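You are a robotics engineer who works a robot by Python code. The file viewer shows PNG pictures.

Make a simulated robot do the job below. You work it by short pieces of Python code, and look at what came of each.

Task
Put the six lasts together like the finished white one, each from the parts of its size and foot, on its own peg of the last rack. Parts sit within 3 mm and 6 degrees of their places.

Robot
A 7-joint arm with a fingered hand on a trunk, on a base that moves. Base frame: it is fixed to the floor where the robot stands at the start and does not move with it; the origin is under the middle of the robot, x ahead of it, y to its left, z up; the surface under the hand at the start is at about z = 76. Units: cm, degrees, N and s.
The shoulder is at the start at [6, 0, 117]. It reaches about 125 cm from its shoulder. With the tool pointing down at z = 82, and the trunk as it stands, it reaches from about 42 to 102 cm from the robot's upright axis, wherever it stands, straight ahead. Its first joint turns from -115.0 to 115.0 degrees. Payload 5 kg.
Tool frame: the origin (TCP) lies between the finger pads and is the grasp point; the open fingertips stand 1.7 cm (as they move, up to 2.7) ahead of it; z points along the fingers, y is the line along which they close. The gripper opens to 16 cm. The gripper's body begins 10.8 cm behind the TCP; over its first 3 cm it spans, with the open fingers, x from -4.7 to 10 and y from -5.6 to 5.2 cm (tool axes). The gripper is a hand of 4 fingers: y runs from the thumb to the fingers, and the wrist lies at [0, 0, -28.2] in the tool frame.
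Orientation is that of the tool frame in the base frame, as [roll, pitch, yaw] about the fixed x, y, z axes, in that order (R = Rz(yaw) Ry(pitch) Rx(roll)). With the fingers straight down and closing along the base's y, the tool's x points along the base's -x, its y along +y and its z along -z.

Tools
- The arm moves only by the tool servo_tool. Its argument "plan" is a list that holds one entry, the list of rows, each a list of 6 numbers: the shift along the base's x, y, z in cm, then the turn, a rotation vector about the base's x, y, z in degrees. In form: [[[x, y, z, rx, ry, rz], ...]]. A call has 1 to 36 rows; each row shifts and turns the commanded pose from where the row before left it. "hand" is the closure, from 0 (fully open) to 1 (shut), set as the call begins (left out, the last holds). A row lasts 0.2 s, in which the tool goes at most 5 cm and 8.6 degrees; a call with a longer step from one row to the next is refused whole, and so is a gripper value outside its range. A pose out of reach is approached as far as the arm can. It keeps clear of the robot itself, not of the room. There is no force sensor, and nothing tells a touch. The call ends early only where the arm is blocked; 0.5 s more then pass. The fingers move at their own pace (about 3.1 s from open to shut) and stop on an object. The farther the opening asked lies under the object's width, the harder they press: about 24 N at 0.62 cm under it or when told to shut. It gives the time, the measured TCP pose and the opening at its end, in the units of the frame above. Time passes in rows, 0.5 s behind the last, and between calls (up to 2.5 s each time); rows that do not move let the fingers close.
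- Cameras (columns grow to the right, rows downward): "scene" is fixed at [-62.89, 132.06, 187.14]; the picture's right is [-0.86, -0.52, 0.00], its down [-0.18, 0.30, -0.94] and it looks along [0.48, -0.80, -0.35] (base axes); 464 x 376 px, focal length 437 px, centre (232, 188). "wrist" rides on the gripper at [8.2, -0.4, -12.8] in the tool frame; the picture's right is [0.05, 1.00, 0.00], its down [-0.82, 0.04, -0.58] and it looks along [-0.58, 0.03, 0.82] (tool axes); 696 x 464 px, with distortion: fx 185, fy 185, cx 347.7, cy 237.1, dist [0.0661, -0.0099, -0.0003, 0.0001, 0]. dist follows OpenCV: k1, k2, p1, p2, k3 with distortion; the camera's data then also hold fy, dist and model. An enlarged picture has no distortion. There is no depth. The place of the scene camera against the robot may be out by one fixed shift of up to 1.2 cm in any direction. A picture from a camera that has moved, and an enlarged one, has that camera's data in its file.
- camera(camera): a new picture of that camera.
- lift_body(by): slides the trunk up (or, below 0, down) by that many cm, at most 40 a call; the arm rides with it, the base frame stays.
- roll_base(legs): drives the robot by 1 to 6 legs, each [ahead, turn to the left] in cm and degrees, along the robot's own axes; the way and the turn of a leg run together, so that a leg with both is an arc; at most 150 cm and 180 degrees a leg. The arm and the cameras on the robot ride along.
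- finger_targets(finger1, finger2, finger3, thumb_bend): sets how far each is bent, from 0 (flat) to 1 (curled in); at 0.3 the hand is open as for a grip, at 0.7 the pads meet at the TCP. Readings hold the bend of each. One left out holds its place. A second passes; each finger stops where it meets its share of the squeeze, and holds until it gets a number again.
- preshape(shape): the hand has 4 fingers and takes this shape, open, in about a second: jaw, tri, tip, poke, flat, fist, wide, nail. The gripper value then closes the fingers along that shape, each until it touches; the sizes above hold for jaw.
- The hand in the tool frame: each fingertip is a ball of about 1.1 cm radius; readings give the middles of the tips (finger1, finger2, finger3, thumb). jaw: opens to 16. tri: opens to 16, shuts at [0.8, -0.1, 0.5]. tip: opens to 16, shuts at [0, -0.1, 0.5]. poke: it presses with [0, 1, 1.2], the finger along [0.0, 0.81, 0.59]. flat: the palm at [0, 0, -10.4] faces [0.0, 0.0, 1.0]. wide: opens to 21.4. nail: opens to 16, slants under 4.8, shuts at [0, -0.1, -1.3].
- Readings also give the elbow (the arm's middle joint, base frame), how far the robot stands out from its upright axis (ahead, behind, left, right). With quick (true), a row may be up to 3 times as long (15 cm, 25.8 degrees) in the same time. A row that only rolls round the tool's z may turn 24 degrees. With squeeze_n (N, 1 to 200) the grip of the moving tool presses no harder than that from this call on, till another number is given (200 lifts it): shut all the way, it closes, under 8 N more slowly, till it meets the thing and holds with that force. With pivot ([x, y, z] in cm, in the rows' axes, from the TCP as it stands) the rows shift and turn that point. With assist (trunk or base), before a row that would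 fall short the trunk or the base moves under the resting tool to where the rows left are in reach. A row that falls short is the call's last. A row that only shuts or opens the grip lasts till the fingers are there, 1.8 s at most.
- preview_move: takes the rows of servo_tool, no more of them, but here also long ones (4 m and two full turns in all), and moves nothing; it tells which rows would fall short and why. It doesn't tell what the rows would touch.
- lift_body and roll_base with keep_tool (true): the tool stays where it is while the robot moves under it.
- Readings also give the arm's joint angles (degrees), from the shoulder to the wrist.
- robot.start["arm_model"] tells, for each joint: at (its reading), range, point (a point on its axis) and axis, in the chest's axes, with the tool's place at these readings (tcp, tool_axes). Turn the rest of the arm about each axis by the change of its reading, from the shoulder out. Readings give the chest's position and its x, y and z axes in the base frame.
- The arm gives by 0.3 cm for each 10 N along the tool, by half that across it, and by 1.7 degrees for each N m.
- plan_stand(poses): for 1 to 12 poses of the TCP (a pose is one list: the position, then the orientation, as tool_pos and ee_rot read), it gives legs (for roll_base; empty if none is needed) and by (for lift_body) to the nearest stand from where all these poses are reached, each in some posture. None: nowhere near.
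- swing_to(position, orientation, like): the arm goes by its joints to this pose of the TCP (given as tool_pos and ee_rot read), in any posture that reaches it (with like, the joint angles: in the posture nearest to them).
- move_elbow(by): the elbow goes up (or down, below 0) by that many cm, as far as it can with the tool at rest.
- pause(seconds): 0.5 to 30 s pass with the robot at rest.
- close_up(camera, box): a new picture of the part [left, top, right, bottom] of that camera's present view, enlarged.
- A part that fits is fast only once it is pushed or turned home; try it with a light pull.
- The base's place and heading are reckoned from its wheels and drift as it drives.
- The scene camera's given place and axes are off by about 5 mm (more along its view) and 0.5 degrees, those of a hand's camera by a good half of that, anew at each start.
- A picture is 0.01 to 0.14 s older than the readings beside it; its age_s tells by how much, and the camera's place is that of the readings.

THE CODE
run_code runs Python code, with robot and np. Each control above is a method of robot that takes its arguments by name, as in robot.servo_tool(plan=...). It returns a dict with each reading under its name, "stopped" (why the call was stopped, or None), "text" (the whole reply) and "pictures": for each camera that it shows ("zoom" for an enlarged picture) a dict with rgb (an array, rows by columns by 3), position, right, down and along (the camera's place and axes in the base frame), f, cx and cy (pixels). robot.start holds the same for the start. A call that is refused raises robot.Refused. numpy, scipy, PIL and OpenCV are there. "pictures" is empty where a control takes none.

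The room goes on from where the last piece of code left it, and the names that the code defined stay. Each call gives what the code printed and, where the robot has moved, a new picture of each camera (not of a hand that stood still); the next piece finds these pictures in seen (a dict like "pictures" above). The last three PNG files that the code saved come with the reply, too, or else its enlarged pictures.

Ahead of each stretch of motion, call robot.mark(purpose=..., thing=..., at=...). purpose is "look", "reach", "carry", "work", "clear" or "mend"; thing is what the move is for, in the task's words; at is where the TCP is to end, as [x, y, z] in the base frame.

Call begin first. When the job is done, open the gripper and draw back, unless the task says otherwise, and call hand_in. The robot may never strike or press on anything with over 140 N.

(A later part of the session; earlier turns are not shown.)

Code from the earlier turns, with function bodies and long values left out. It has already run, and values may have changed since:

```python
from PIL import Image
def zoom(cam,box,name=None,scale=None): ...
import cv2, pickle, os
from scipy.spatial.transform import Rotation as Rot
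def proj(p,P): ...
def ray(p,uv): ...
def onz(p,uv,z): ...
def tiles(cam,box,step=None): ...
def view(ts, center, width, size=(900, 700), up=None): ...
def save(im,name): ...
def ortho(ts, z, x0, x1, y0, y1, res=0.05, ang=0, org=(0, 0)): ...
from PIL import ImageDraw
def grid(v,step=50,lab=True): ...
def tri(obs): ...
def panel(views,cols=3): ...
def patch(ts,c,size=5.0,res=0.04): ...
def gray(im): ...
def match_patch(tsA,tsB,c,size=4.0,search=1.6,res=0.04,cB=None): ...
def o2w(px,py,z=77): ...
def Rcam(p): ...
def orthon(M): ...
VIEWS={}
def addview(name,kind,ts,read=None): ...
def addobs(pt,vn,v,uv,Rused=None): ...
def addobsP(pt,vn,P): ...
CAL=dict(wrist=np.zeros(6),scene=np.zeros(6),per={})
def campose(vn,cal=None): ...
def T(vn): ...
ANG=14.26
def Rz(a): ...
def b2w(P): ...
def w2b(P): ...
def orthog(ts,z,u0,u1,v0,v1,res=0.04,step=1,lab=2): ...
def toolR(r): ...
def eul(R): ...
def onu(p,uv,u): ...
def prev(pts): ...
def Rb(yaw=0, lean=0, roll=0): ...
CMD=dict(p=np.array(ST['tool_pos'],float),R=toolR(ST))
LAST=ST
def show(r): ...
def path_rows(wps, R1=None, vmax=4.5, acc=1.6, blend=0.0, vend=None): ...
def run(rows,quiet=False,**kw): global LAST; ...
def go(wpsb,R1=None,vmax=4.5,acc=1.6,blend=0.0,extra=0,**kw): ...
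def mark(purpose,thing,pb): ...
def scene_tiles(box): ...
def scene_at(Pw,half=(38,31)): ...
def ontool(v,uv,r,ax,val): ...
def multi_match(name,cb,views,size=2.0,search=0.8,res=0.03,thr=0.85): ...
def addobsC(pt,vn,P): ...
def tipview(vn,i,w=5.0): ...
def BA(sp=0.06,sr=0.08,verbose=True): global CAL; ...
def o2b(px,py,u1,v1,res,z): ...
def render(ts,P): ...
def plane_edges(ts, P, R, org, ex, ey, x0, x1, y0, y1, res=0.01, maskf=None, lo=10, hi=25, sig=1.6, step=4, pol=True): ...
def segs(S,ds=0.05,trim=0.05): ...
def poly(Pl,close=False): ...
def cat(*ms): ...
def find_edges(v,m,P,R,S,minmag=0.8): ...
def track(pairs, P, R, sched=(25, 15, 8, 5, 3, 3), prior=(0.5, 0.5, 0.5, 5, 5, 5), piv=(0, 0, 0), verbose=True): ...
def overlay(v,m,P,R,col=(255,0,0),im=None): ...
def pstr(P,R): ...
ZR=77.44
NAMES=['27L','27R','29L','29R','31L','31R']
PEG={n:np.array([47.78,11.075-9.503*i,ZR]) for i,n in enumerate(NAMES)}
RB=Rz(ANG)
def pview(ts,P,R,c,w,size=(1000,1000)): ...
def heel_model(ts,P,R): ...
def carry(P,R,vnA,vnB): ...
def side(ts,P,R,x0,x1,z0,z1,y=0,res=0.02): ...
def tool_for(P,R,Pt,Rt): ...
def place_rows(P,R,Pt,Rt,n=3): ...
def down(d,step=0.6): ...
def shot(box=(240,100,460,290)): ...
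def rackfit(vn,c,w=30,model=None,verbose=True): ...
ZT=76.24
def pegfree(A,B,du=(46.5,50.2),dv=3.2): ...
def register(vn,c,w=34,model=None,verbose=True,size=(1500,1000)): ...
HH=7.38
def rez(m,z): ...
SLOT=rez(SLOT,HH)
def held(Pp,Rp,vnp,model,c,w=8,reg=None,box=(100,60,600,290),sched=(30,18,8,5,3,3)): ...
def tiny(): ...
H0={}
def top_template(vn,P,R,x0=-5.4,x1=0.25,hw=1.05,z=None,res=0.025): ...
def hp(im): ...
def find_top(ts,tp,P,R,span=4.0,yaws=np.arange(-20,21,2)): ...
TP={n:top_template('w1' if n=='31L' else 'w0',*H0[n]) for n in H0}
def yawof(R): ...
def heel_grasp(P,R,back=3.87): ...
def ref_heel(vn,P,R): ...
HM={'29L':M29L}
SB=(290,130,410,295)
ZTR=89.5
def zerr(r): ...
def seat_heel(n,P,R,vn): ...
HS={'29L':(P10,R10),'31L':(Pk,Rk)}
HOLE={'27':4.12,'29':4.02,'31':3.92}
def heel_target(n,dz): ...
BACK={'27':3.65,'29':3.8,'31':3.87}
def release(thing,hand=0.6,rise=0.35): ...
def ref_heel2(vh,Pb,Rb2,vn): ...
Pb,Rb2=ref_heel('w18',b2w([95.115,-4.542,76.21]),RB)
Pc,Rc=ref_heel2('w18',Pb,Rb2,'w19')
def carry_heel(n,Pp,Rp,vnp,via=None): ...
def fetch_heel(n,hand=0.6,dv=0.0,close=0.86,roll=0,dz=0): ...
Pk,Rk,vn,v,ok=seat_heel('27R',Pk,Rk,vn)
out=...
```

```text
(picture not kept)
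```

```python
def put_heel(n,out):
    Pk,Rk,vn,v=carry_heel(n,*out)
    h=w2b(Pk+Rk@[-HOLE[n[:2]],0,0]); print('hole',h,'peg',PEG[n])
    if np.linalg.norm((h-PEG[n])[:2])>0.6: return False
    Pk,Rk,vn,v,ok=seat_heel(n,Pk,Rk,vn); HS[n]=(Pk,Rk); globals()['VNK']=vn
    return ok and abs(Pk[2]-77.58)<0.15
ok=put_heel('29R',out); print(ok)
ts=scene_at(b2w([90,-26,80]),(38,31))
for n in('27L','31R'):
    s_,Pn,Rn=find_top(ts,TP[n],*H0[n],3,[-4,-2,0,2,4]); print(n,round(s_,2),pstr(Pn,Rn))
a=view(ts,b2w([86,-32,80]),26,(900,700),up=[0,0,1]); b=orthog(T('w23'),ZT+1,80,98,-42,-20,18/700)
save(np.hstack([a['rgb'],b[:700]]),'a.png')
```

```text
fit ['594/594 med 0.10'] sd [0.04 0.   0.03 0.26 0.18 0.08]
w25 pos [94.896, -13.496, 76.233] rpy [-0.76, 0.08, -2.23]  (if fixed in hand: pos [94.913, -13.329, 76.181] rpy [0.05, -0.03, 0.04] )
t 57.7 stop None bench [ 47.93 -17.37  85.34] err [-0.08  0.04 -0.16] [-0.56 -0.01 -0.16] w 3.15
  bend [0.65, 0.62, 0.62, 0.62] tips [[2.99, 2.22, 0.52], [0.02, 2.7, 0.62], [-2.88, 2.63, 0.68], [0.02, -2.72, 0.39]] chest z 117.0
  fit ['580/594 med 0.13'] sd [0.04 0.   0.03 0.27 0.18 0.08]
w26 pos [51.71, -17.399, 80.205] rpy [-0.48, -0.12, -0.45]  (if fixed in hand: pos [51.679, -17.383, 80.242] rpy [-0.3, -0.19, -0.18] )
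hole [ 47.69 -17.37  80.2 ] peg [ 47.78 -17.43  77.44]
  shift [ 0.1  -0.16 -0.16] turn [0.48 0.12 0.45]
t 59.1 stop None bench [ 48.16 -17.5   84.2 ] err [ 0.05  0.07 -0.15] [-0.15 -0.   -0.08] w 3.14
  bend [0.65, 0.62, 0.62, 0.62] tips [[2.99, 2.22, 0.52], [0.02, 2.7, 0.62], [-2.88, 2.63, 0.68], [0.02, -2.72, 0.39]] chest z 117.0
t 59.9 stop None bench [ 48.07 -17.44  82.69] err [-0.05  0.13  0.19] [-0.05  0.    0.04] w 3.14
  bend [0.65, 0.62, 0.62, 0.62] tips [[2.99, 2.22, 0.52], [0.02, 2.7, 0.62], [-2.88, 2.63, 0.68], [0.13, -2.77, 0.27]] chest z 117.05
  fit ['591/594 med 0.14'] sd [0.04 0.   0.03 0.26 0.18 0.08]
w27 pos [51.805, -17.499, 77.605] rpy [0.07, 0.14, -0.09]  (if fixed in hand: pos [51.826, -17.481, 77.581] rpy [0.31, 0.12, 0.15] )
True
27L 0.63 pos [95.371, -23.33, 76.209] rpy [-0.0, 0.0, 3.22]
31R 0.64 pos [94.852, -30.66, 76.225] rpy [0.0, 0.0, -0.04]
at 60 s; pictures: scene, wrist, a.png
```

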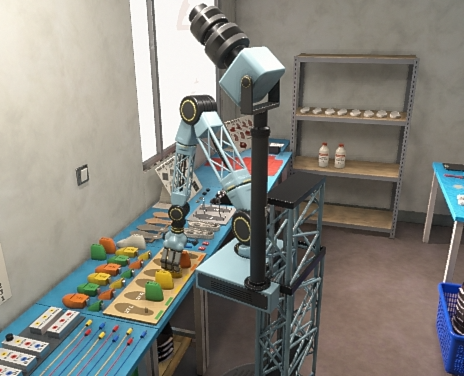

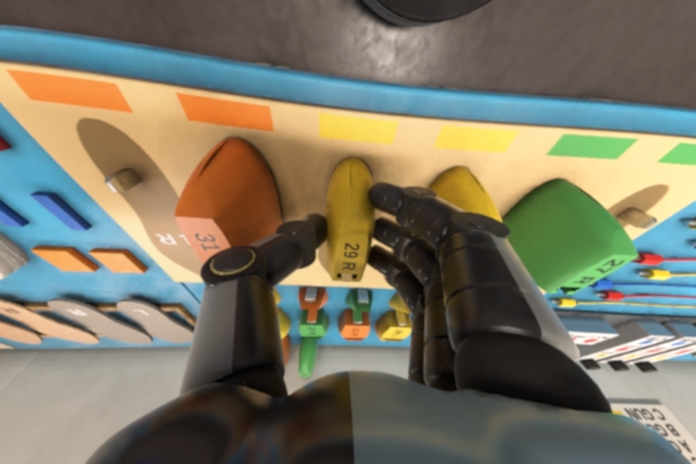

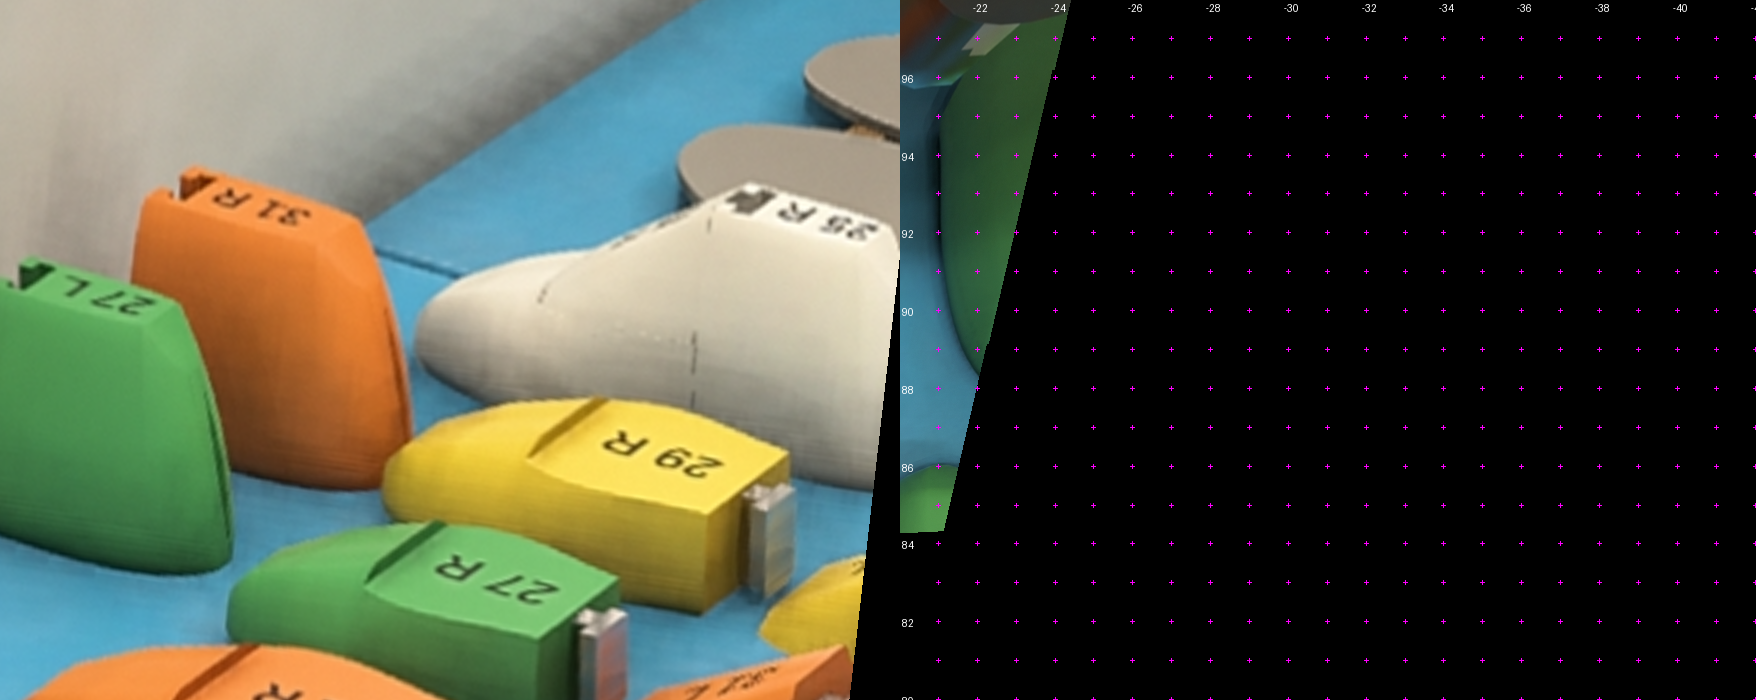

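```python
def toolframe(vn):
    # tool pose from the view's camera (nominal mount)
    V=VIEWS[vn]; R=toolR(V['read']); p=V['pos']-R@np.array([8.1,-0.32,-12.72]); e=CAL['per'].get(vn,np.zeros(6))
    return p+e[:3],Rot.from_rotvec(e[3:],degrees=True).as_matrix()@R
def toolplane(vn,x,y0,y1,res=0.022):
    P,R=toolframe(vn); ys=np.arange(y1,y0,-res)-res/2; zs=np.arange(-8,2.5,res)+res/2; Y,Z=np.meshgrid(ys,zs)
    im=render(T(vn),P+np.stack([np.full_like(Y,x),Y,Z],-1)@R.T); im=Image.fromarray((255*(im/255.)**0.6).astype(np.uint8)); d=ImageDraw.Draw(im)
    for y in np.arange(np.ceil(y0),y1):
        d.text(((y1-y)/res-3,2),'%d'%y,fill=(255,0,255))
        for z in range(-8,3):
            a,b=(y1-y)/res,(z+8)/res; d.line([a-2,b,a+2,b],fill=(255,0,255)); d.line([a,b-2,a,b+2],fill=(255,0,255))
    for z in range(-7,3): d.text((2,(z+8)/res-5),'%d'%z,fill=(255,0,255))
    return np.array(im)
save(np.vstack([np.hstack([toolplane(vn,4.3,1,9.5),toolplane(vn,1.45,-9,-1)]) for vn in('w1','w5')]),'a.png')
```

```text
at 60 s; pictures: a.png
```

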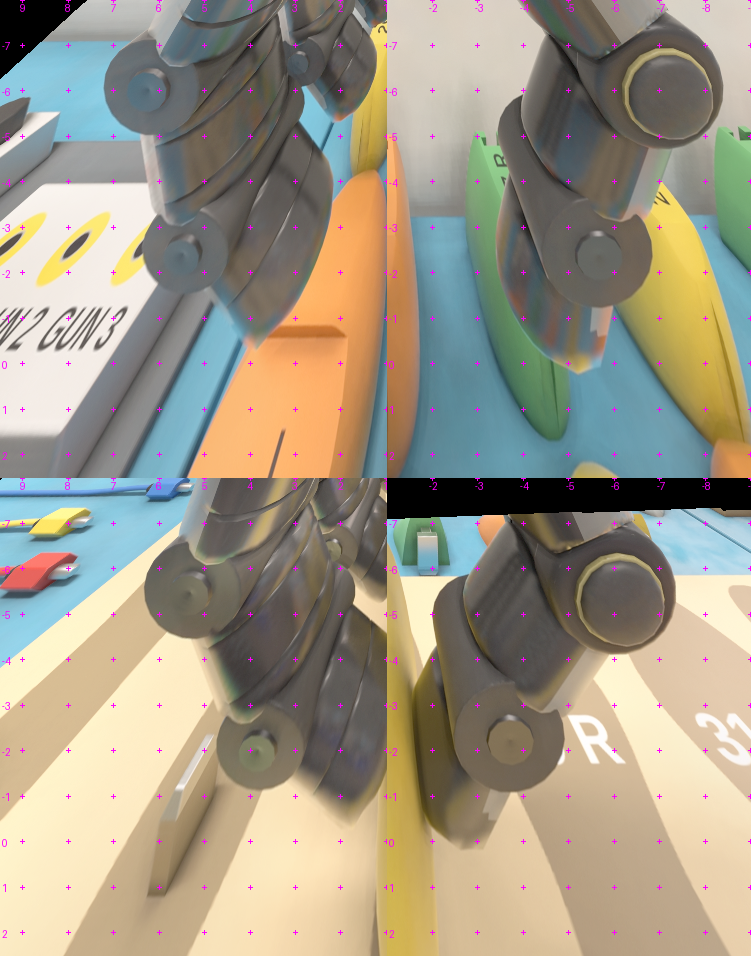

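```python
release('heel part 29 R',hand=0.675)
H0['27L']=(H0['27L'][0],RB@Rz(1.5))
out=fetch_heel('27L',hand=0.675,dv=0.27); tiny()
```

```text
t 64.4 stop None bench [ 91.06 -23.1   86.87] err [0.13 0.1  0.07] [-0.1   0.1   0.03] w 5.35
  bend [0.57, 0.57, 0.57, 0.57] tips [[2.98, 3.64, 0.62], [0.02, 3.74, 0.66], [-2.98, 3.7, 0.55], [-0.03, -3.93, 0.34]] chest z 116.92
  fit ['141/159 med 0.57'] sd [0.05 0.   0.05 0.   0.   0.24]
  ref w28 pos [95.4, -23.422, 76.231] rpy [-0.0, -0.0, 1.45]
t 65.9 stop None bench [ 91.81 -23.09  81.34] err [0.06 0.12 0.04] [-0.2   0.09  0.06] w 5.35
  bend [0.57, 0.57, 0.57, 0.57] tips [[2.98, 3.64, 0.62], [0.02, 3.74, 0.66], [-2.98, 3.7, 0.55], [-0.03, -3.93, 0.34]] chest z 116.92
  fit ['483/494 med 0.23'] sd [0.02 0.   0.02 0.05 0.05 0.08]
  fit ['143/159 med 0.51'] sd [0.03 0.   0.02 0.   0.   0.09]
  ref w29 pos [95.473, -23.367, 76.097] rpy [-0.0, 0.01, 1.46] pos [95.457, -23.366, 76.104] rpy [-0.0, 0.01, 1.47]
t 67.2 stop None bench [ 91.78 -23.08  81.33] err [0.03 0.12 0.03] [-0.1   0.1   0.08] w 3.2
  bend [0.65, 0.62, 0.63, 0.63] tips [[3.0, 2.22, 0.51], [-0.02, 2.69, 0.61], [-3.01, 2.64, 0.68], [-0.04, -2.45, 0.32]] chest z 116.92
at 67 s; pictures: scene, wrist, t.png
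```

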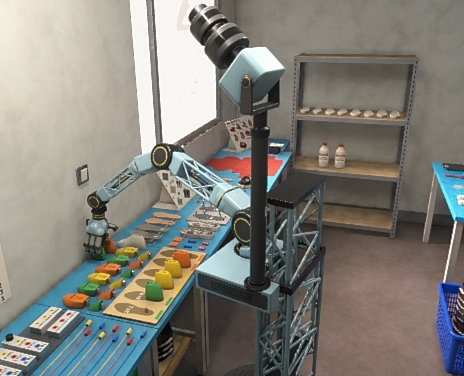

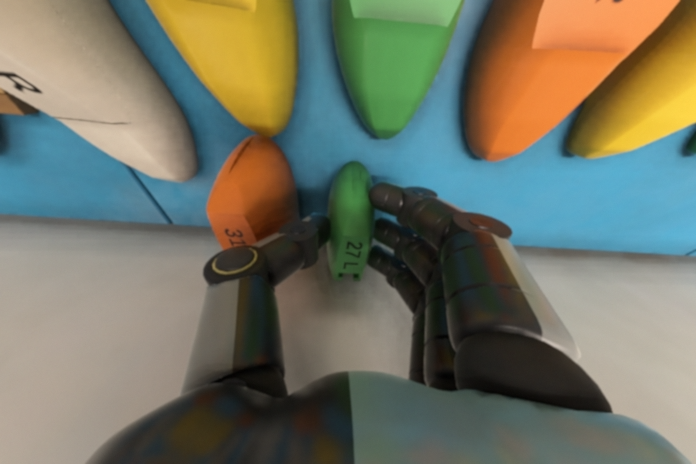

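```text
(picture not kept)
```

```python
ok=put_heel('27L',out); print(ok)
if ok:
    release('heel part 27 L',hand=0.62)
    P,R=H0['31R']; g=heel_grasp(P,R,BACK['31']); c=w2b(CMD['p'])
    out=fetch_heel('31R',hand=0.62)
tiny()
```

```text
fit ['112/495 med 0.72'] sd [0.13 0.01 0.11 0.71 0.65 0.22]
w30 pos [95.488, -23.443, 76.114] rpy [0.26, 0.03, 0.62]  (if fixed in hand: pos [95.434, -23.344, 76.095] rpy [0.1, 0.01, 1.5] )
t 71.4 stop None bench [48.2  11.32 85.54] err [ 0.04 -0.   -0.08] [-0.24  0.02  0.04] w 3.11
  bend [0.65, 0.62, 0.63, 0.63] tips [[3.0, 2.22, 0.51], [-0.02, 2.69, 0.61], [-2.96, 2.47, 0.62], [-0.04, -2.45, 0.32]] chest z 116.92
  fit ['162/495 med 0.69'] sd [0.1  0.01 0.08 0.59 0.46 0.22]
w31 pos [51.938, 10.792, 80.481] rpy [-1.08, 0.05, -1.08]  (if fixed in hand: pos [51.936, 10.951, 80.53] rpy [-0.02, -0.29, -0.08] )
hole [47.82 10.87 80.48] peg [47.78 11.07 77.44]
  shift [-0.05  0.06 -0.44] turn [ 1.08 -0.06  1.08]
t 72.9 stop None bench [48.14 11.41 84.8 ] err [0.03 0.02 0.61] [-0.21 -0.4  -0.08] w 3.15
  bend [0.65, 0.62, 0.63, 0.62] tips [[3.0, 2.22, 0.51], [-0.02, 2.69, 0.61], [-2.96, 2.47, 0.62], [-0.04, -2.45, 0.32]] chest z 116.94
BLOCKED
  fit ['130/495 med 0.79'] sd [0.09 0.01 0.08 0.63 0.45 0.21]
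w32 pos [51.998, 10.973, 79.631] rpy [-0.43, 0.1, -0.72]  (if fixed in hand: pos [51.915, 11.017, 79.65] rpy [-0.08, -0.24, -0.05] )
False
at 73 s; pictures: scene, wrist, t.png
```

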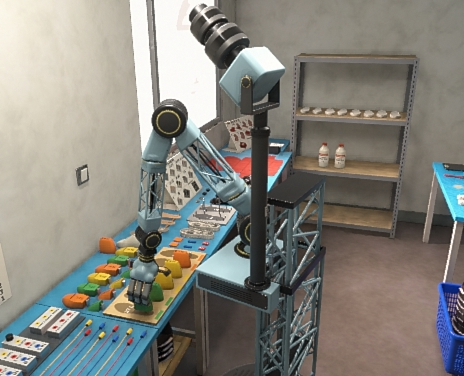

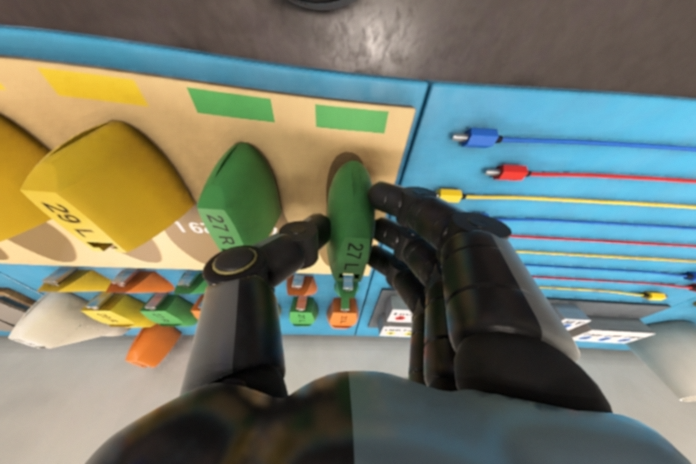

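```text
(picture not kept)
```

```python
def score(pairs,P,R,tol=1.5):
    a=b=0
    for v,m,_ in pairs:
        q,n,ok,off=find_edges(v,m,P,R,3); a+=(ok&(abs(off)<tol)).sum(); b+=len(ok)
    return a/b
def track_multi(pairs,P,R,piv,good=0.85,prior=(0.5,0.5,0.5,5,5,5)):
    piv=np.array(piv,float); best=None
    starts=[(0,0,0),(0,0,-3),(0,-.25,0),(0,.25,0),(0,-.25,-3),(0,.25,-3),(0,0,3),(.25,0,0),(-.25,0,0),(0,0,-6),(0,-.3,-6),(0,.3,-6),(.25,0,-3),(-.25,0,-3),(0,.25,3),(0,-.25,3),(0,-.5,-3),(0,.5,-3),(0,0,6),(0,0,-9)]
    for dx,dy,dw in starts:
        R1=R@Rz(dw); P1=P+R@(piv+[dx,dy,0])-R1@piv
        Pn,Rn=track(pairs,P1,R1,sched=(25,15,8,5,3,3),piv=piv,verbose=False,prior=prior); s=score(pairs,Pn,Rn)
        if best is None or s>best[0]: best=(s,Pn,Rn)
        if s>good: break
    return best
class Lost(Exception): pass
def held(Pp,Rp,vnp,model,c,w=8,reg=None,box=(100,60,600,290),vn=None,need=0.75):
    if vn is None: vn=shot(box)
    if reg is not None: register(vn,reg,verbose=False)
    P,R=carry(Pp,Rp,vnp,vn); v=pview(T(vn),P,R,c,w)
    s,Pn,Rn=track_multi([(v,model,3)],P,R,c); print(vn,'match %.2f'%s,pstr(Pn,Rn),' (if fixed in hand:',pstr(P,R),')')
    if s<need: save(overlay(v,model,Pn,Rn),'a.png'); raise Lost(vn)
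    return Pn,Rn,vn,v
mark('mend','heel part 27 L on its peg',w2b(CMD['p'])+[0,0,1])
r=run(down(-1.0,0.5))
Pk,Rk,vn,v=held(*HS['27L'],'w32',HM['27L'],(-3,0,HH),reg=[47,PEG['27L'][1],ZR],box=(130,60,560,290))
print('hole',w2b(Pk+Rk@[-HOLE['27'],0,0]),PEG['27L']); tiny()
```

```text
t 73.7 stop None bench [48.27 11.44 85.15] err [ 0.15  0.05 -0.04] [-0.21 -0.3   0.02] w 3.08
  bend [0.65, 0.62, 0.63, 0.63] tips [[3.06, 2.09, 0.55], [-0.02, 2.69, 0.61], [-2.96, 2.47, 0.62], [-0.06, -2.61, 0.24]] chest z 116.9
w33 match 0.98 pos [51.815, 11.277, 80.182] rpy [-0.76, 0.0, -2.26]  (if fixed in hand: pos [51.957, 10.923, 80.13] rpy [-0.4, 0.27, -0.71] )
hole [47.7  11.44 80.18] [47.78 11.07 77.44]
at 74 s; pictures: scene, wrist, t.png
```

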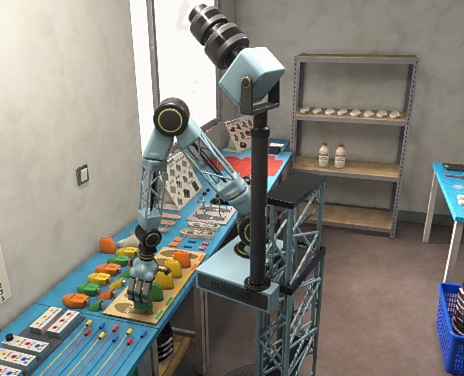

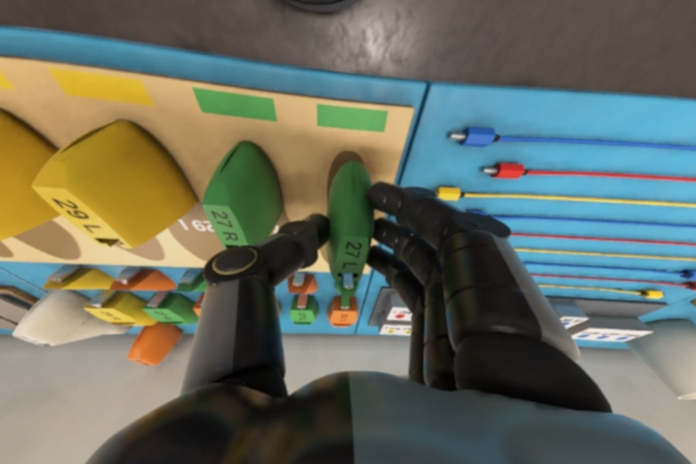

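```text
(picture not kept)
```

```python
mark('carry','heel part 27 L onto its peg',w2b(CMD['p'])-[0,0.4,2.7])
def seat_heel(n,P,R,vn):
    z0=zerr(LAST)
    rows=place_rows(P,R,heel_target(n,2.65),RB,2)+[[0]*6]+down(1.05,0.35)
    r=run(rows)
    if zerr(r)-z0>0.3: print('BLOCKED'); return held(P,R,vn,HM[n],(-3,0,HH),reg=[47,PEG[n][1],ZR],box=(130,60,560,290))+(False,)
    r=run(down(1.85,0.62))
    return held(P,R,vn,HM[n],(-3,0,HH),reg=[47,PEG[n][1],ZR],box=(130,60,560,290))+(True,)
Pk,Rk,vn,v,ok=seat_heel('27L',Pk,Rk,vn); HS['27L']=(Pk,Rk)
if ok and abs(Pk[2]-77.58)<0.15:
    release('heel part 27 L',hand=0.62)
    out=fetch_heel('31R',hand=0.62)
tiny()
```

```text
shift [ 0.08 -0.46 -0.09] turn [ 0.76 -0.02  2.26]
t 75.4 stop None bench [48.25 11.13 83.99] err [ 0.05  0.2  -0.05] [-0.31  0.24  0.06] w 3.07
  bend [0.65, 0.62, 0.63, 0.63] tips [[3.06, 2.09, 0.55], [-0.02, 2.69, 0.61], [-2.96, 2.47, 0.62], [-0.06, -2.61, 0.24]] chest z 116.92
t 76.5 stop None bench [48.24 10.99 82.57] err [0.05 0.07 0.38] [-0.18 -0.15  0.07] w 3.12
  bend [0.65, 0.62, 0.63, 0.63] tips [[3.08, 2.1, 0.33], [-0.02, 2.69, 0.61], [-2.96, 2.47, 0.62], [-0.06, -2.61, 0.24]] chest z 116.94
w34 match 0.97 pos [51.85, 11.02, 77.585] rpy [-0.07, 0.11, -0.01]  (if fixed in hand: pos [51.852, 11.034, 77.517] rpy [-0.03, 0.13, 0.07] )
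t 81.7 stop None bench [ 90.08 -30.61  86.74] err [-0.1  -0.02 -0.06] [-0.2  -0.1   0.25] w 6.11
  bend [0.55, 0.55, 0.55, 0.55] tips [[3.1, 4.09, 0.7], [0.01, 4.1, 0.57], [-3.06, 4.12, 0.62], [0.04, -4.28, 0.36]] chest z 116.94
  fit ['150/159 med 0.50'] sd [0.04 0.   0.05 0.   0.   0.24]
  ref w35 pos [94.95, -30.832, 76.317] rpy [-0.0, 0.0, -0.81]
t 83.0 stop None bench [ 90.9  -30.81  81.3 ] err [-0.18 -0.07  0.  ] [-0.   -0.1   0.05] w 6.11
  bend [0.55, 0.55, 0.55, 0.55] tips [[3.1, 4.09, 0.7], [0.01, 4.1, 0.57], [-3.06, 4.12, 0.62], [0.04, -4.28, 0.36]] chest z 116.94
  fit ['553/553 med 0.27'] sd [0.02 0.   0.02 0.05 0.05 0.08]
  fit ['140/159 med 0.48'] sd [0.03 0.   0.02 0.   0.   0.09]
  ref w36 pos [94.907, -30.85, 76.277] rpy [0.0, 0.01, -0.79] pos [94.898, -30.85, 76.278] rpy [0.0, 0.01, -0.8]
t 84.6 stop None bench [ 90.89 -30.79  81.32] err [-0.19 -0.05  0.02] [-0.   -0.2   0.05] w 3.65
  bend [0.63, 0.6, 0.61, 0.61] tips [[3.02, 2.57, 0.6], [-0.05, 2.94, 0.59], [-3.01, 2.88, 0.6], [-0.04, -2.79, 0.32]] chest z 116.94
at 85 s; pictures: scene, wrist, t.png
```

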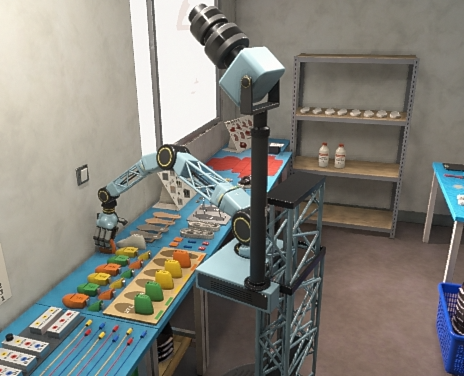

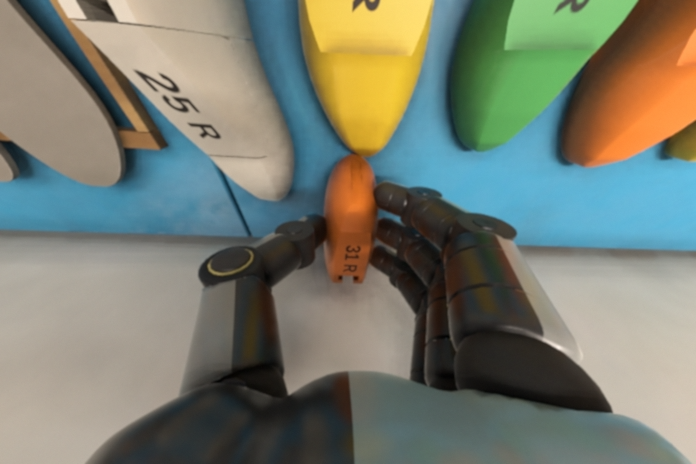

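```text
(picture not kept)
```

```python
VW=shot((0,0,460,230))
ok=put_heel('31R',out); print(ok)
TSb=scene_tiles([30,220,215,335])
save(np.hstack([orthog(T(VW),z,72,94,-46,-24,0.035) for z in(ZT+1,)]+[orthog(TSb,83.65,68,90,-46,-24,0.035)]),'a.png')
```

```text
w38 match 1.00 pos [94.846, -31.068, 76.335] rpy [-1.41, 0.06, -3.13]  (if fixed in hand: pos [94.899, -30.83, 76.305] rpy [0.04, -0.06, -0.78] )
t 88.0 stop None bench [ 48.03 -36.56  85.46] err [ 0.11 -0.07  0.06] [-0.31 -0.1   0.07] w 3.66
  bend [0.63, 0.61, 0.61, 0.61] tips [[3.02, 2.57, 0.6], [-0.05, 2.94, 0.59], [-3.04, 2.82, 0.58], [-0.04, -2.79, 0.32]] chest z 116.94
w39 match 0.97 pos [51.823, -36.533, 80.414] rpy [-0.36, 0.02, -0.22]  (if fixed in hand: pos [51.803, -36.489, 80.437] rpy [-0.13, -0.01, -0.02] )
hole [ 47.9  -36.52  80.42] peg [ 47.78 -36.44  77.44]
  shift [-0.12 -0.   -0.33] turn [ 0.36 -0.02  0.22]
t 89.8 stop None bench [ 47.9  -36.42  83.95] err [ 0.11  0.07 -0.08] [-0.09  0.04  0.34] w 3.57
  bend [0.63, 0.61, 0.62, 0.61] tips [[3.02, 2.57, 0.6], [0.05, 2.89, 0.61], [-3.04, 2.82, 0.58], [-0.03, -2.88, 0.31]] chest z 116.94
t 90.6 stop None bench [ 47.78 -36.55  82.49] err [-0.01 -0.05  0.31] [-0.27 -0.27  0.41] w 3.57
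  bend [0.63, 0.61, 0.61, 0.61] tips [[3.02, 2.57, 0.6], [0.05, 2.89, 0.61], [-3.04, 2.82, 0.58], [-0.03, -2.88, 0.31]] chest z 117.05
w40 match 0.99 pos [51.613, -36.481, 77.605] rpy [-0.09, 0.15, 0.18]  (if fixed in hand: pos [51.622, -36.431, 77.572] rpy [-0.08, 0.09, 0.24] )
True
at 91 s; pictures: scene, wrist, a.png
```

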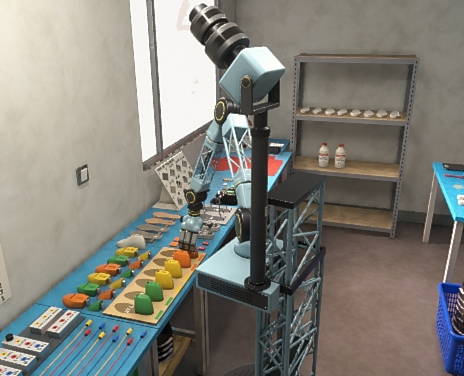

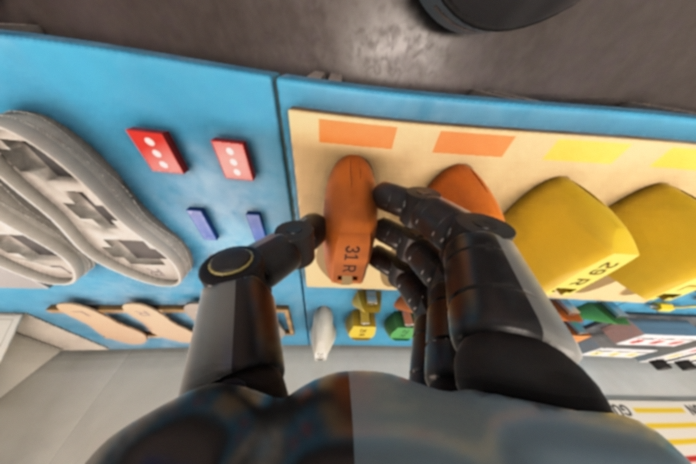

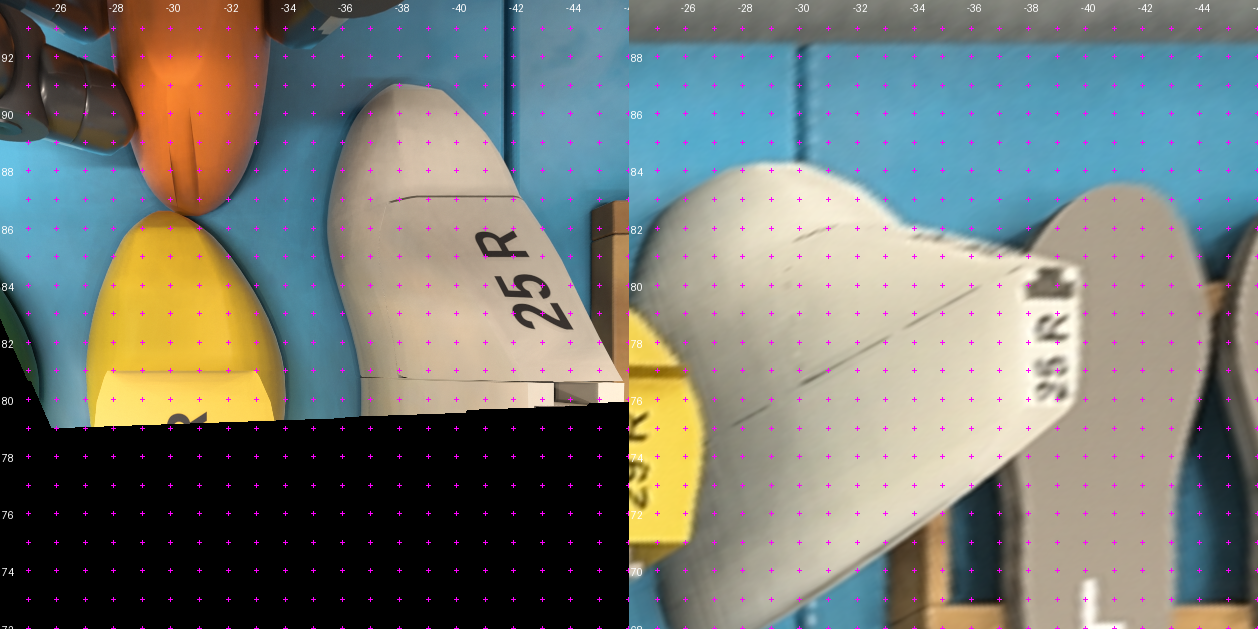

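```python
CUT={'27':52.0,'29':51.9,'31':51.8}
OUT={}
for n in NAMES:
    res=0.03; im=ortho(T('w0'),ZR,CUT[n[:2]],CUT[n[:2]]+12.3,PEG[n][1]-4.5,PEG[n][1]+4.5,res,ANG)[::-1]
    g=cv2.GaussianBlur(gray(im),(0,0),1); L=[]
    for x in np.arange(0.5,11.6,0.5):
        row=g[int(x/res)]; th=(np.percentile(row,90)*0.84); idx=np.nonzero(row<th)[0]
        L.append((x,4.5-idx[0]*res,4.5-(idx[-1]+1)*res) if len(idx) else (x,0,0))
    OUT[n]=np.array(L)
print('x   ',OUT['27L'][:16,0])
for n in NAMES: print(n,'left',OUT[n][:16,1]); print('   right',OUT[n][:16,2])
save(np.vstack([np.hstack([orthog(T(vn),z,73.5,77,1.5,7,0.0115,0.5,1) for z in(79.2,79.35,79.5)]) for vn in('w0','w1')]+[np.hstack([orthog(T(vn),z,65.7,69.2,1.5,7,0.0115,0.5,1) for z in(79.2,79.35,79.5)]) for vn in('w0','w1')]),'a.png')
```

```text
x    [0.5 1.  1.5 2.  2.5 3.  3.5 4.  4.5 5.  5.5 6.  6.5 7.  7.5 8. ]
27L left [2.22 2.31 2.43 2.55 2.7  2.85 2.94 3.06 3.12 3.15 3.12 3.03 2.91 2.73 2.52 2.25]
   right [-2.22 -2.28 -2.43 -2.55 -2.7  -2.88 -3.03 -3.15 -3.3  -3.36 -3.42 -3.42 -3.42 -3.33 -3.21 -3.09]
27R left [2.25 2.31 2.46 2.58 2.73 2.91 3.06 3.18 3.3  3.36 3.42 3.45 3.42 3.33 3.24 3.09]
   right [-2.22 -2.31 -2.43 -2.55 -2.7  -2.88 -2.97 -3.06 -3.12 -3.15 -3.12 -3.03 -2.91 -2.73 -2.52 -2.28]
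29L left [2.4  2.49 2.61 2.73 2.85 3.   3.15 3.27 3.33 3.39 3.39 3.33 3.27 3.12 2.94 2.73]
   right [-2.34 -2.46 -2.58 -2.7  -2.85 -3.   -3.18 -3.33 -3.48 -3.54 -3.6  -3.63 -3.66 -3.6  -3.51 -3.42]
29R left [2.4  2.49 2.61 2.73 2.88 3.03 3.18 3.36 3.48 3.54 3.6  3.63 3.66 3.6  3.51 3.45]
   right [-2.37 -2.49 -2.61 -2.73 -2.85 -3.   -3.15 -3.27 -4.5  -3.36 -3.36 -3.33 -3.24 -3.09 -2.94 -2.73]
31L left [2.58 2.67 2.79 2.91 3.06 3.18 3.36 3.45 3.57 3.6  3.63 3.6  3.54 3.45 3.3  3.09]
   right [-2.52 -2.61 -2.73 -2.85 -3.   -3.15 -3.33 -3.48 -3.63 -3.72 -3.81 -3.87 -3.87 -3.84 -3.78 -3.69]
31R left [2.58 2.64 2.79 2.91 3.06 3.18 3.39 3.54 3.69 3.75 3.84 3.9  3.93 3.9  3.81 3.72]
   right [-2.52 -2.61 -2.73 -2.88 -3.   -3.15 -3.33 -3.45 -3.54 -3.54 -3.54 -3.57 -3.51 -3.42 -3.24 -3.06]
at 91 s; pictures: a.png
```

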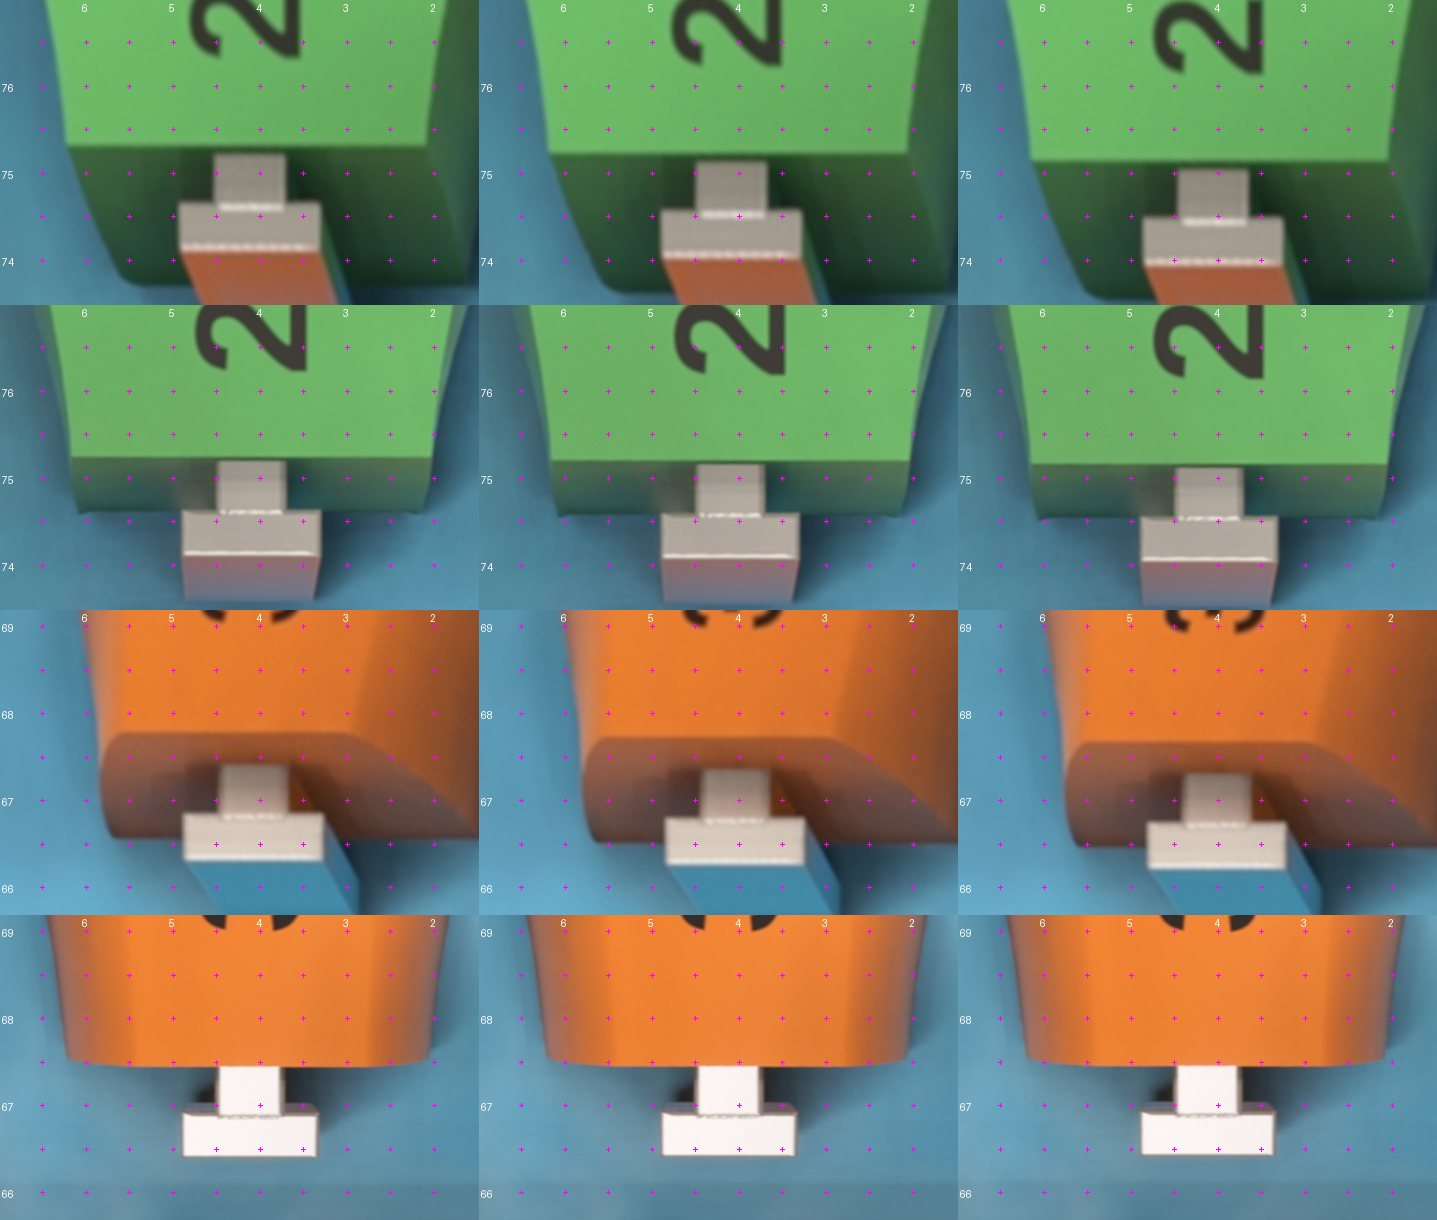

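```python
def railS(h):
    return poly([(0,.4,h),(-.6,.4,h),(-.6,.8,h),(-1.1,.8,h),(-1.1,-.8,h),(-.6,-.8,h),(-.6,-.4,h),(0,-.4,h)])
FH=3.15; RH=3.0
FN=['31L','27L','29L','31R','27R','29R']; WN=['27R','31R','29R','27L','31L','29L']
FW={'27':2.05,'29':2.22,'31':2.38}
F0={}
for i,n in enumerate(FN):
    P=b2w([{'27':75.22,'29':75.12,'31':75.02}[n[:2]],12.75-8.63*i,ZT]); hw=FW[n[:2]]
    m=segs(railS(RH)+[((0,hw-.1,FH),(0,-hw+.1,FH))],0.04,0.06)
    pr=[(pview(T(vn),P,RB,(0,0,3),8,(600,600)),m,3) for vn in(('w0','w1') if i<5 else('w1',))]
    P,R=track(pr,P,RB,prior=(.3,.3,.1 if i<5 else .01,.001,.001,1),piv=(0,0,3),sched=(14,10,6,4,3)); F0[n]=(P,R); print(n,pstr(P,R))
W0={}
for i,n in enumerate(WN):
    P=b2w([{'27':67.72,'29':67.62,'31':67.52}[n[:2]],12.75-8.63*i,ZT])
    m=segs(railS(2.95),0.04,0.06)
    pr=[(pview(T(vn),P,RB,(0,0,3),8,(600,600)),m,3) for vn in(('w0','w1') if i<4 else('w0',))]
    P,R=track(pr,P,RB,prior=(.3,.3,.1 if i<4 else .01,.001,.001,1),piv=(0,0,3),sched=(14,10,6,4,3)); W0[n]=(P,R); print('wedge',n,pstr(P,R))
save(np.hstack([orthog(T('w1'),z,66,90,10,28,0.04) for z in(77.2,)]+[orthog(TSb,z,66,90,10,28,0.04) for z in(77.2,)]+[orthog(T('w1'),80,66,90,10,28,0.04),orthog(TSb,80,66,90,10,28,0.04)]),'a.png')
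```

```text
fit ['131/211 med 0.31', '195/211 med 0.23'] sd [0.01 0.01 0.02 0.   0.   0.14]
31L pos [74.986, 12.799, 76.251] rpy [-0.0, -0.0, -0.04]
  fit ['127/195 med 0.32', '187/195 med 0.24'] sd [0.01 0.01 0.02 0.   0.   0.17]
27L pos [75.198, 4.106, 76.26] rpy [0.0, -0.0, -0.06]
  fit ['150/204 med 0.41', '188/204 med 0.18'] sd [0.01 0.01 0.02 0.   0.   0.15]
29L pos [75.076, -4.57, 76.276] rpy [-0.0, -0.0, -0.05]
  fit ['147/211 med 0.33', '195/211 med 0.14'] sd [0.01 0.01 0.02 0.   0.   0.13]
31R pos [74.957, -13.254, 76.277] rpy [-0.0, -0.0, -0.04]
  fit ['169/195 med 0.48', '179/195 med 0.16'] sd [0.01 0.01 0.02 0.   0.   0.17]
27R pos [75.168, -21.941, 76.283] rpy [-0.0, -0.0, 0.01]
  fit ['187/204 med 0.11'] sd [0.   0.02 0.01 0.   0.   0.19]
29R pos [75.062, -30.662, 76.241] rpy [-0.0, 0.0, -0.03]
  fit ['81/100 med 0.67', '78/100 med 0.54'] sd [0.01 0.01 0.03 0.   0.   0.54]
wedge 27R pos [67.736, 12.859, 75.988] rpy [0.0, -0.0, 0.26]
  fit ['83/100 med 0.48', '54/100 med 1.31'] sd [0.01 0.01 0.03 0.   0.   0.56]
wedge 31R pos [67.504, 4.133, 76.0] rpy [0.0, -0.0, -0.15]
  fit ['64/100 med 0.68', '90/100 med 0.30'] sd [0.01 0.01 0.03 0.   0.   0.52]
wedge 29R pos [67.603, -4.59, 76.026] rpy [0.0, -0.0, -0.04]
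  fit ['84/100 med 0.40', '98/100 med 0.26'] sd [0.01 0.01 0.02 0.   0.   0.49]
wedge 27L pos [67.698, -13.294, 76.026] rpy [-0.0, -0.0, -0.14]
  fit ['75/100 med 0.20'] sd [0.01 0.01 0.01 0.   0.   0.63]
wedge 31L pos [67.405, -21.872, 76.24] rpy [0.0, -0.0, 0.22]
  fit ['84/100 med 0.14'] sd [0.01 0.01 0.01 0.   0.   0.62]
wedge 29L pos [67.515, -30.526, 76.24] rpy [-0.0, 0.0, 0.22]
at 91 s; pictures: a.png
```

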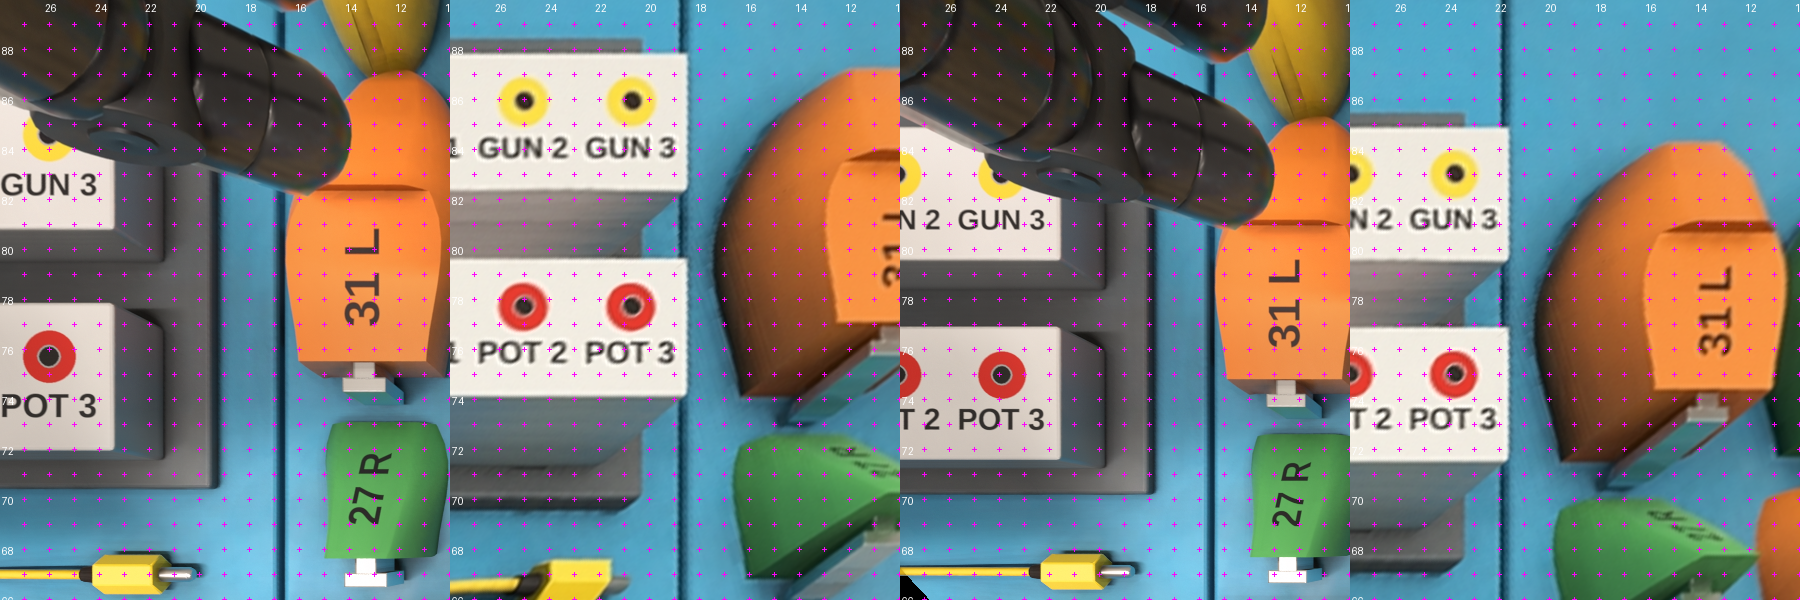

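```python
def outline(n,shr=0.09):
    src=n if n!='29R' else '29L'; L=OUT[src][:14]; l,r=L[:,1].copy(),L[:,2].copy()
    if n=='29R': l,r=-r,-l
    x=np.concatenate([[0],L[:,0]]); l=np.concatenate([[l[0]-.06],l])-shr; r=np.concatenate([[r[0]+.06],r])+shr
    xs=np.arange(0,7,0.05); Lp=np.stack([xs,np.interp(xs,x,l)],1); Rp=np.stack([xs,np.interp(xs,x,r)],1)
    return Lp,Rp
RF,RT=1.05,1.17
def touch_y(pts,c,ex,ey,xt,r,sign):
    # tool y at which a ball on the line x=xt touches the points
    d=pts-c; a=d@ex-xt; b=d@ey; m=abs(a)<r
    if not m.any(): return np.nan,None
    y=b[m]+sign*np.sqrt(r*r-a[m]**2); k=np.argmax(sign*y); return y[k],pts[m][k]
def fgeom(n,psi=10,xth=1.9):
    Lp,Rp=outline(n); ex=-np.array([np.cos(np.radians(psi)),np.sin(np.radians(psi))]); ey=np.array([-np.sin(np.radians(psi)),np.cos(np.radians(psi))])
    c=np.array([xth-3.8*np.sin(np.radians(psi)),0.0])
    for _ in range(3):
        y2,c2=touch_y(Lp,c,ex,ey,0,RF,1); y3,c3=touch_y(Lp,c,ex,ey,-3,RF,1); yt,ct=touch_y(Rp,c,ex,ey,0,RT,-1)
        c=c+ey*((y2+y3)/2-RF+yt+RT)/2
    return dict(c=c,y2=y2,y3=y3,yt=yt,c2=c2,c3=c3,ct=ct,ex=ex,ey=ey)
for i,n in enumerate(FN):
    g=fgeom(n); s=''
    if i<5:
        Lp,_=outline(FN[i+1],0.03); off=(w2b(F0[FN[i+1]][0])-w2b(F0[n][0]))[:2]
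        yn,_=touch_y(Lp+off,g['c'],g['ex'],g['ey'],0,RT,1); s='thumb free to %.2f (room %.2f)'%(yn,g['yt']-yn)
    print(n,{k:np.round(v,2).tolist() for k,v in g.items() if k not in('ex','ey')},s)
def bf(y): return float(0.3+(9.05-y)/19.9)
def bt(y): return float(0.3+(y+9.2)/19.7)
```

```text
31L {'c': [1.25, -0.07], 'y2': 3.71, 'y3': 3.95, 'yt': -3.95, 'c2': [0.8, 2.54], 'c3': [3.7, 3.31], 'ct': [2.3, -2.85]} thumb free to -4.98 (room 1.03)
27L {'c': [1.26, -0.1], 'y2': 3.38, 'y3': 3.58, 'yt': -3.6, 'c2': [0.85, 2.19], 'c3': [3.85, 2.93], 'ct': [2.2, -2.52]} thumb free to -4.70 (room 1.10)
29L {'c': [1.26, -0.08], 'y2': 3.54, 'y3': 3.77, 'yt': -3.78, 'c2': [0.85, 2.37], 'c3': [3.8, 3.13], 'ct': [2.25, -2.68]} thumb free to -4.52 (room 0.74)
31R {'c': [1.25, -0.07], 'y2': 3.69, 'y3': 4.01, 'yt': -3.97, 'c2': [0.75, 2.52], 'c3': [3.8, 3.39], 'ct': [2.2, -2.84]} thumb free to -4.95 (room 0.98)
27R {'c': [1.25, -0.07], 'y2': 3.36, 'y3': 3.67, 'yt': -3.63, 'c2': [0.8, 2.2], 'c3': [3.8, 3.04], 'ct': [2.2, -2.52]} thumb free to -4.78 (room 1.14)
29R {'c': [1.26, -0.09], 'y2': 3.51, 'y3': 3.83, 'yt': -3.79, 'c2': [0.9, 2.35], 'c3': [3.85, 3.2], 'ct': [2.2, -2.69]}
at 91 s; pictures: none, as the robot has not moved
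```

```python
def fing(**kw):
    global LAST
    r=robot.finger_targets(**{k:round(float(v),3) for k,v in kw.items()}); LAST=r; show(r); return r
def fopen(n,ct=0.45,cf=0.6,y1=5.0):
    g=fgeom(n); return dict(finger1=bf(y1),finger2=bf(g['y2']+cf),finger3=bf(g['y3']+cf),thumb_bend=bt(g['yt']-ct))
def fgrasp(n,P,R):
    g=fgeom(n); p=w2b(P+R@[g['c'][0],g['c'][1],0]); p[2]=78.6
    return p,Rb(yawof(R)+10,0,1.9)
mark('clear','heel part 31 R',w2b(CMD['p'])+[0,0,6])
run(down(-0.35,0.2),quiet=True)
print(fopen('31L')); fing(**fopen('31L'))
g,Rg=fgrasp('31L',*F0['31L']); c=w2b(CMD['p'])
mark('reach','forepart 31 L',g)
rows=path_rows([b2w(p) for p in [(c[0],c[1],89.0),(c[0]+12,c[1]+9,89.0),(g[0]-1,g[1]-2,87),(g[0],g[1],82.2)]],Rg,4.5,1.4,blend=[3,5,4])
print(len(rows),robot.preview_move(plan=[[[float(x) for x in r] for r in rows]])['text'])
r=run(rows)
vh=shot((200,40,480,260))
save(pview(T(vh),*F0['31L'],(2,0,2),16,(1000,900)),'a.png')
```

```text
{'finger1': 0.5035175879396985, 'finger2': 0.5383837311325194, 'finger3': 0.525978148704331, 'thumb_bend': 0.5436751626587136}
t 92.3 stop None bench [ 47.76 -36.54  82.44] err [-0.03 -0.05 -0.09] [-0.09  0.04  0.34] w 8.45
  bend [0.51, 0.53, 0.52, 0.54] tips [[3.01, 4.9, 0.62], [0.04, 4.42, 0.56], [-2.99, 4.57, 0.69], [0.01, -4.49, 0.4]] chest z 117.03
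18 every row is in reach
fingertips at the last pose, as now bent (base frame): [[65.9, 34.3, 81.8], [68.8, 35.2, 81.8], [71.5, 36.5, 81.7], [72.5, 27.0, 81.7]]
t 96.4 stop None bench [76.23 12.71 82.12] err [-0.01 -0.01 -0.08] [-0.05 -0.31  0.08] w 8.51
  bend [0.5, 0.53, 0.52, 0.54] tips [[3.02, 4.98, 0.58], [0.04, 4.42, 0.56], [-2.99, 4.57, 0.69], [0.01, -4.49, 0.4]] chest z 116.85
at 96 s; pictures: scene, wrist, a.png
```

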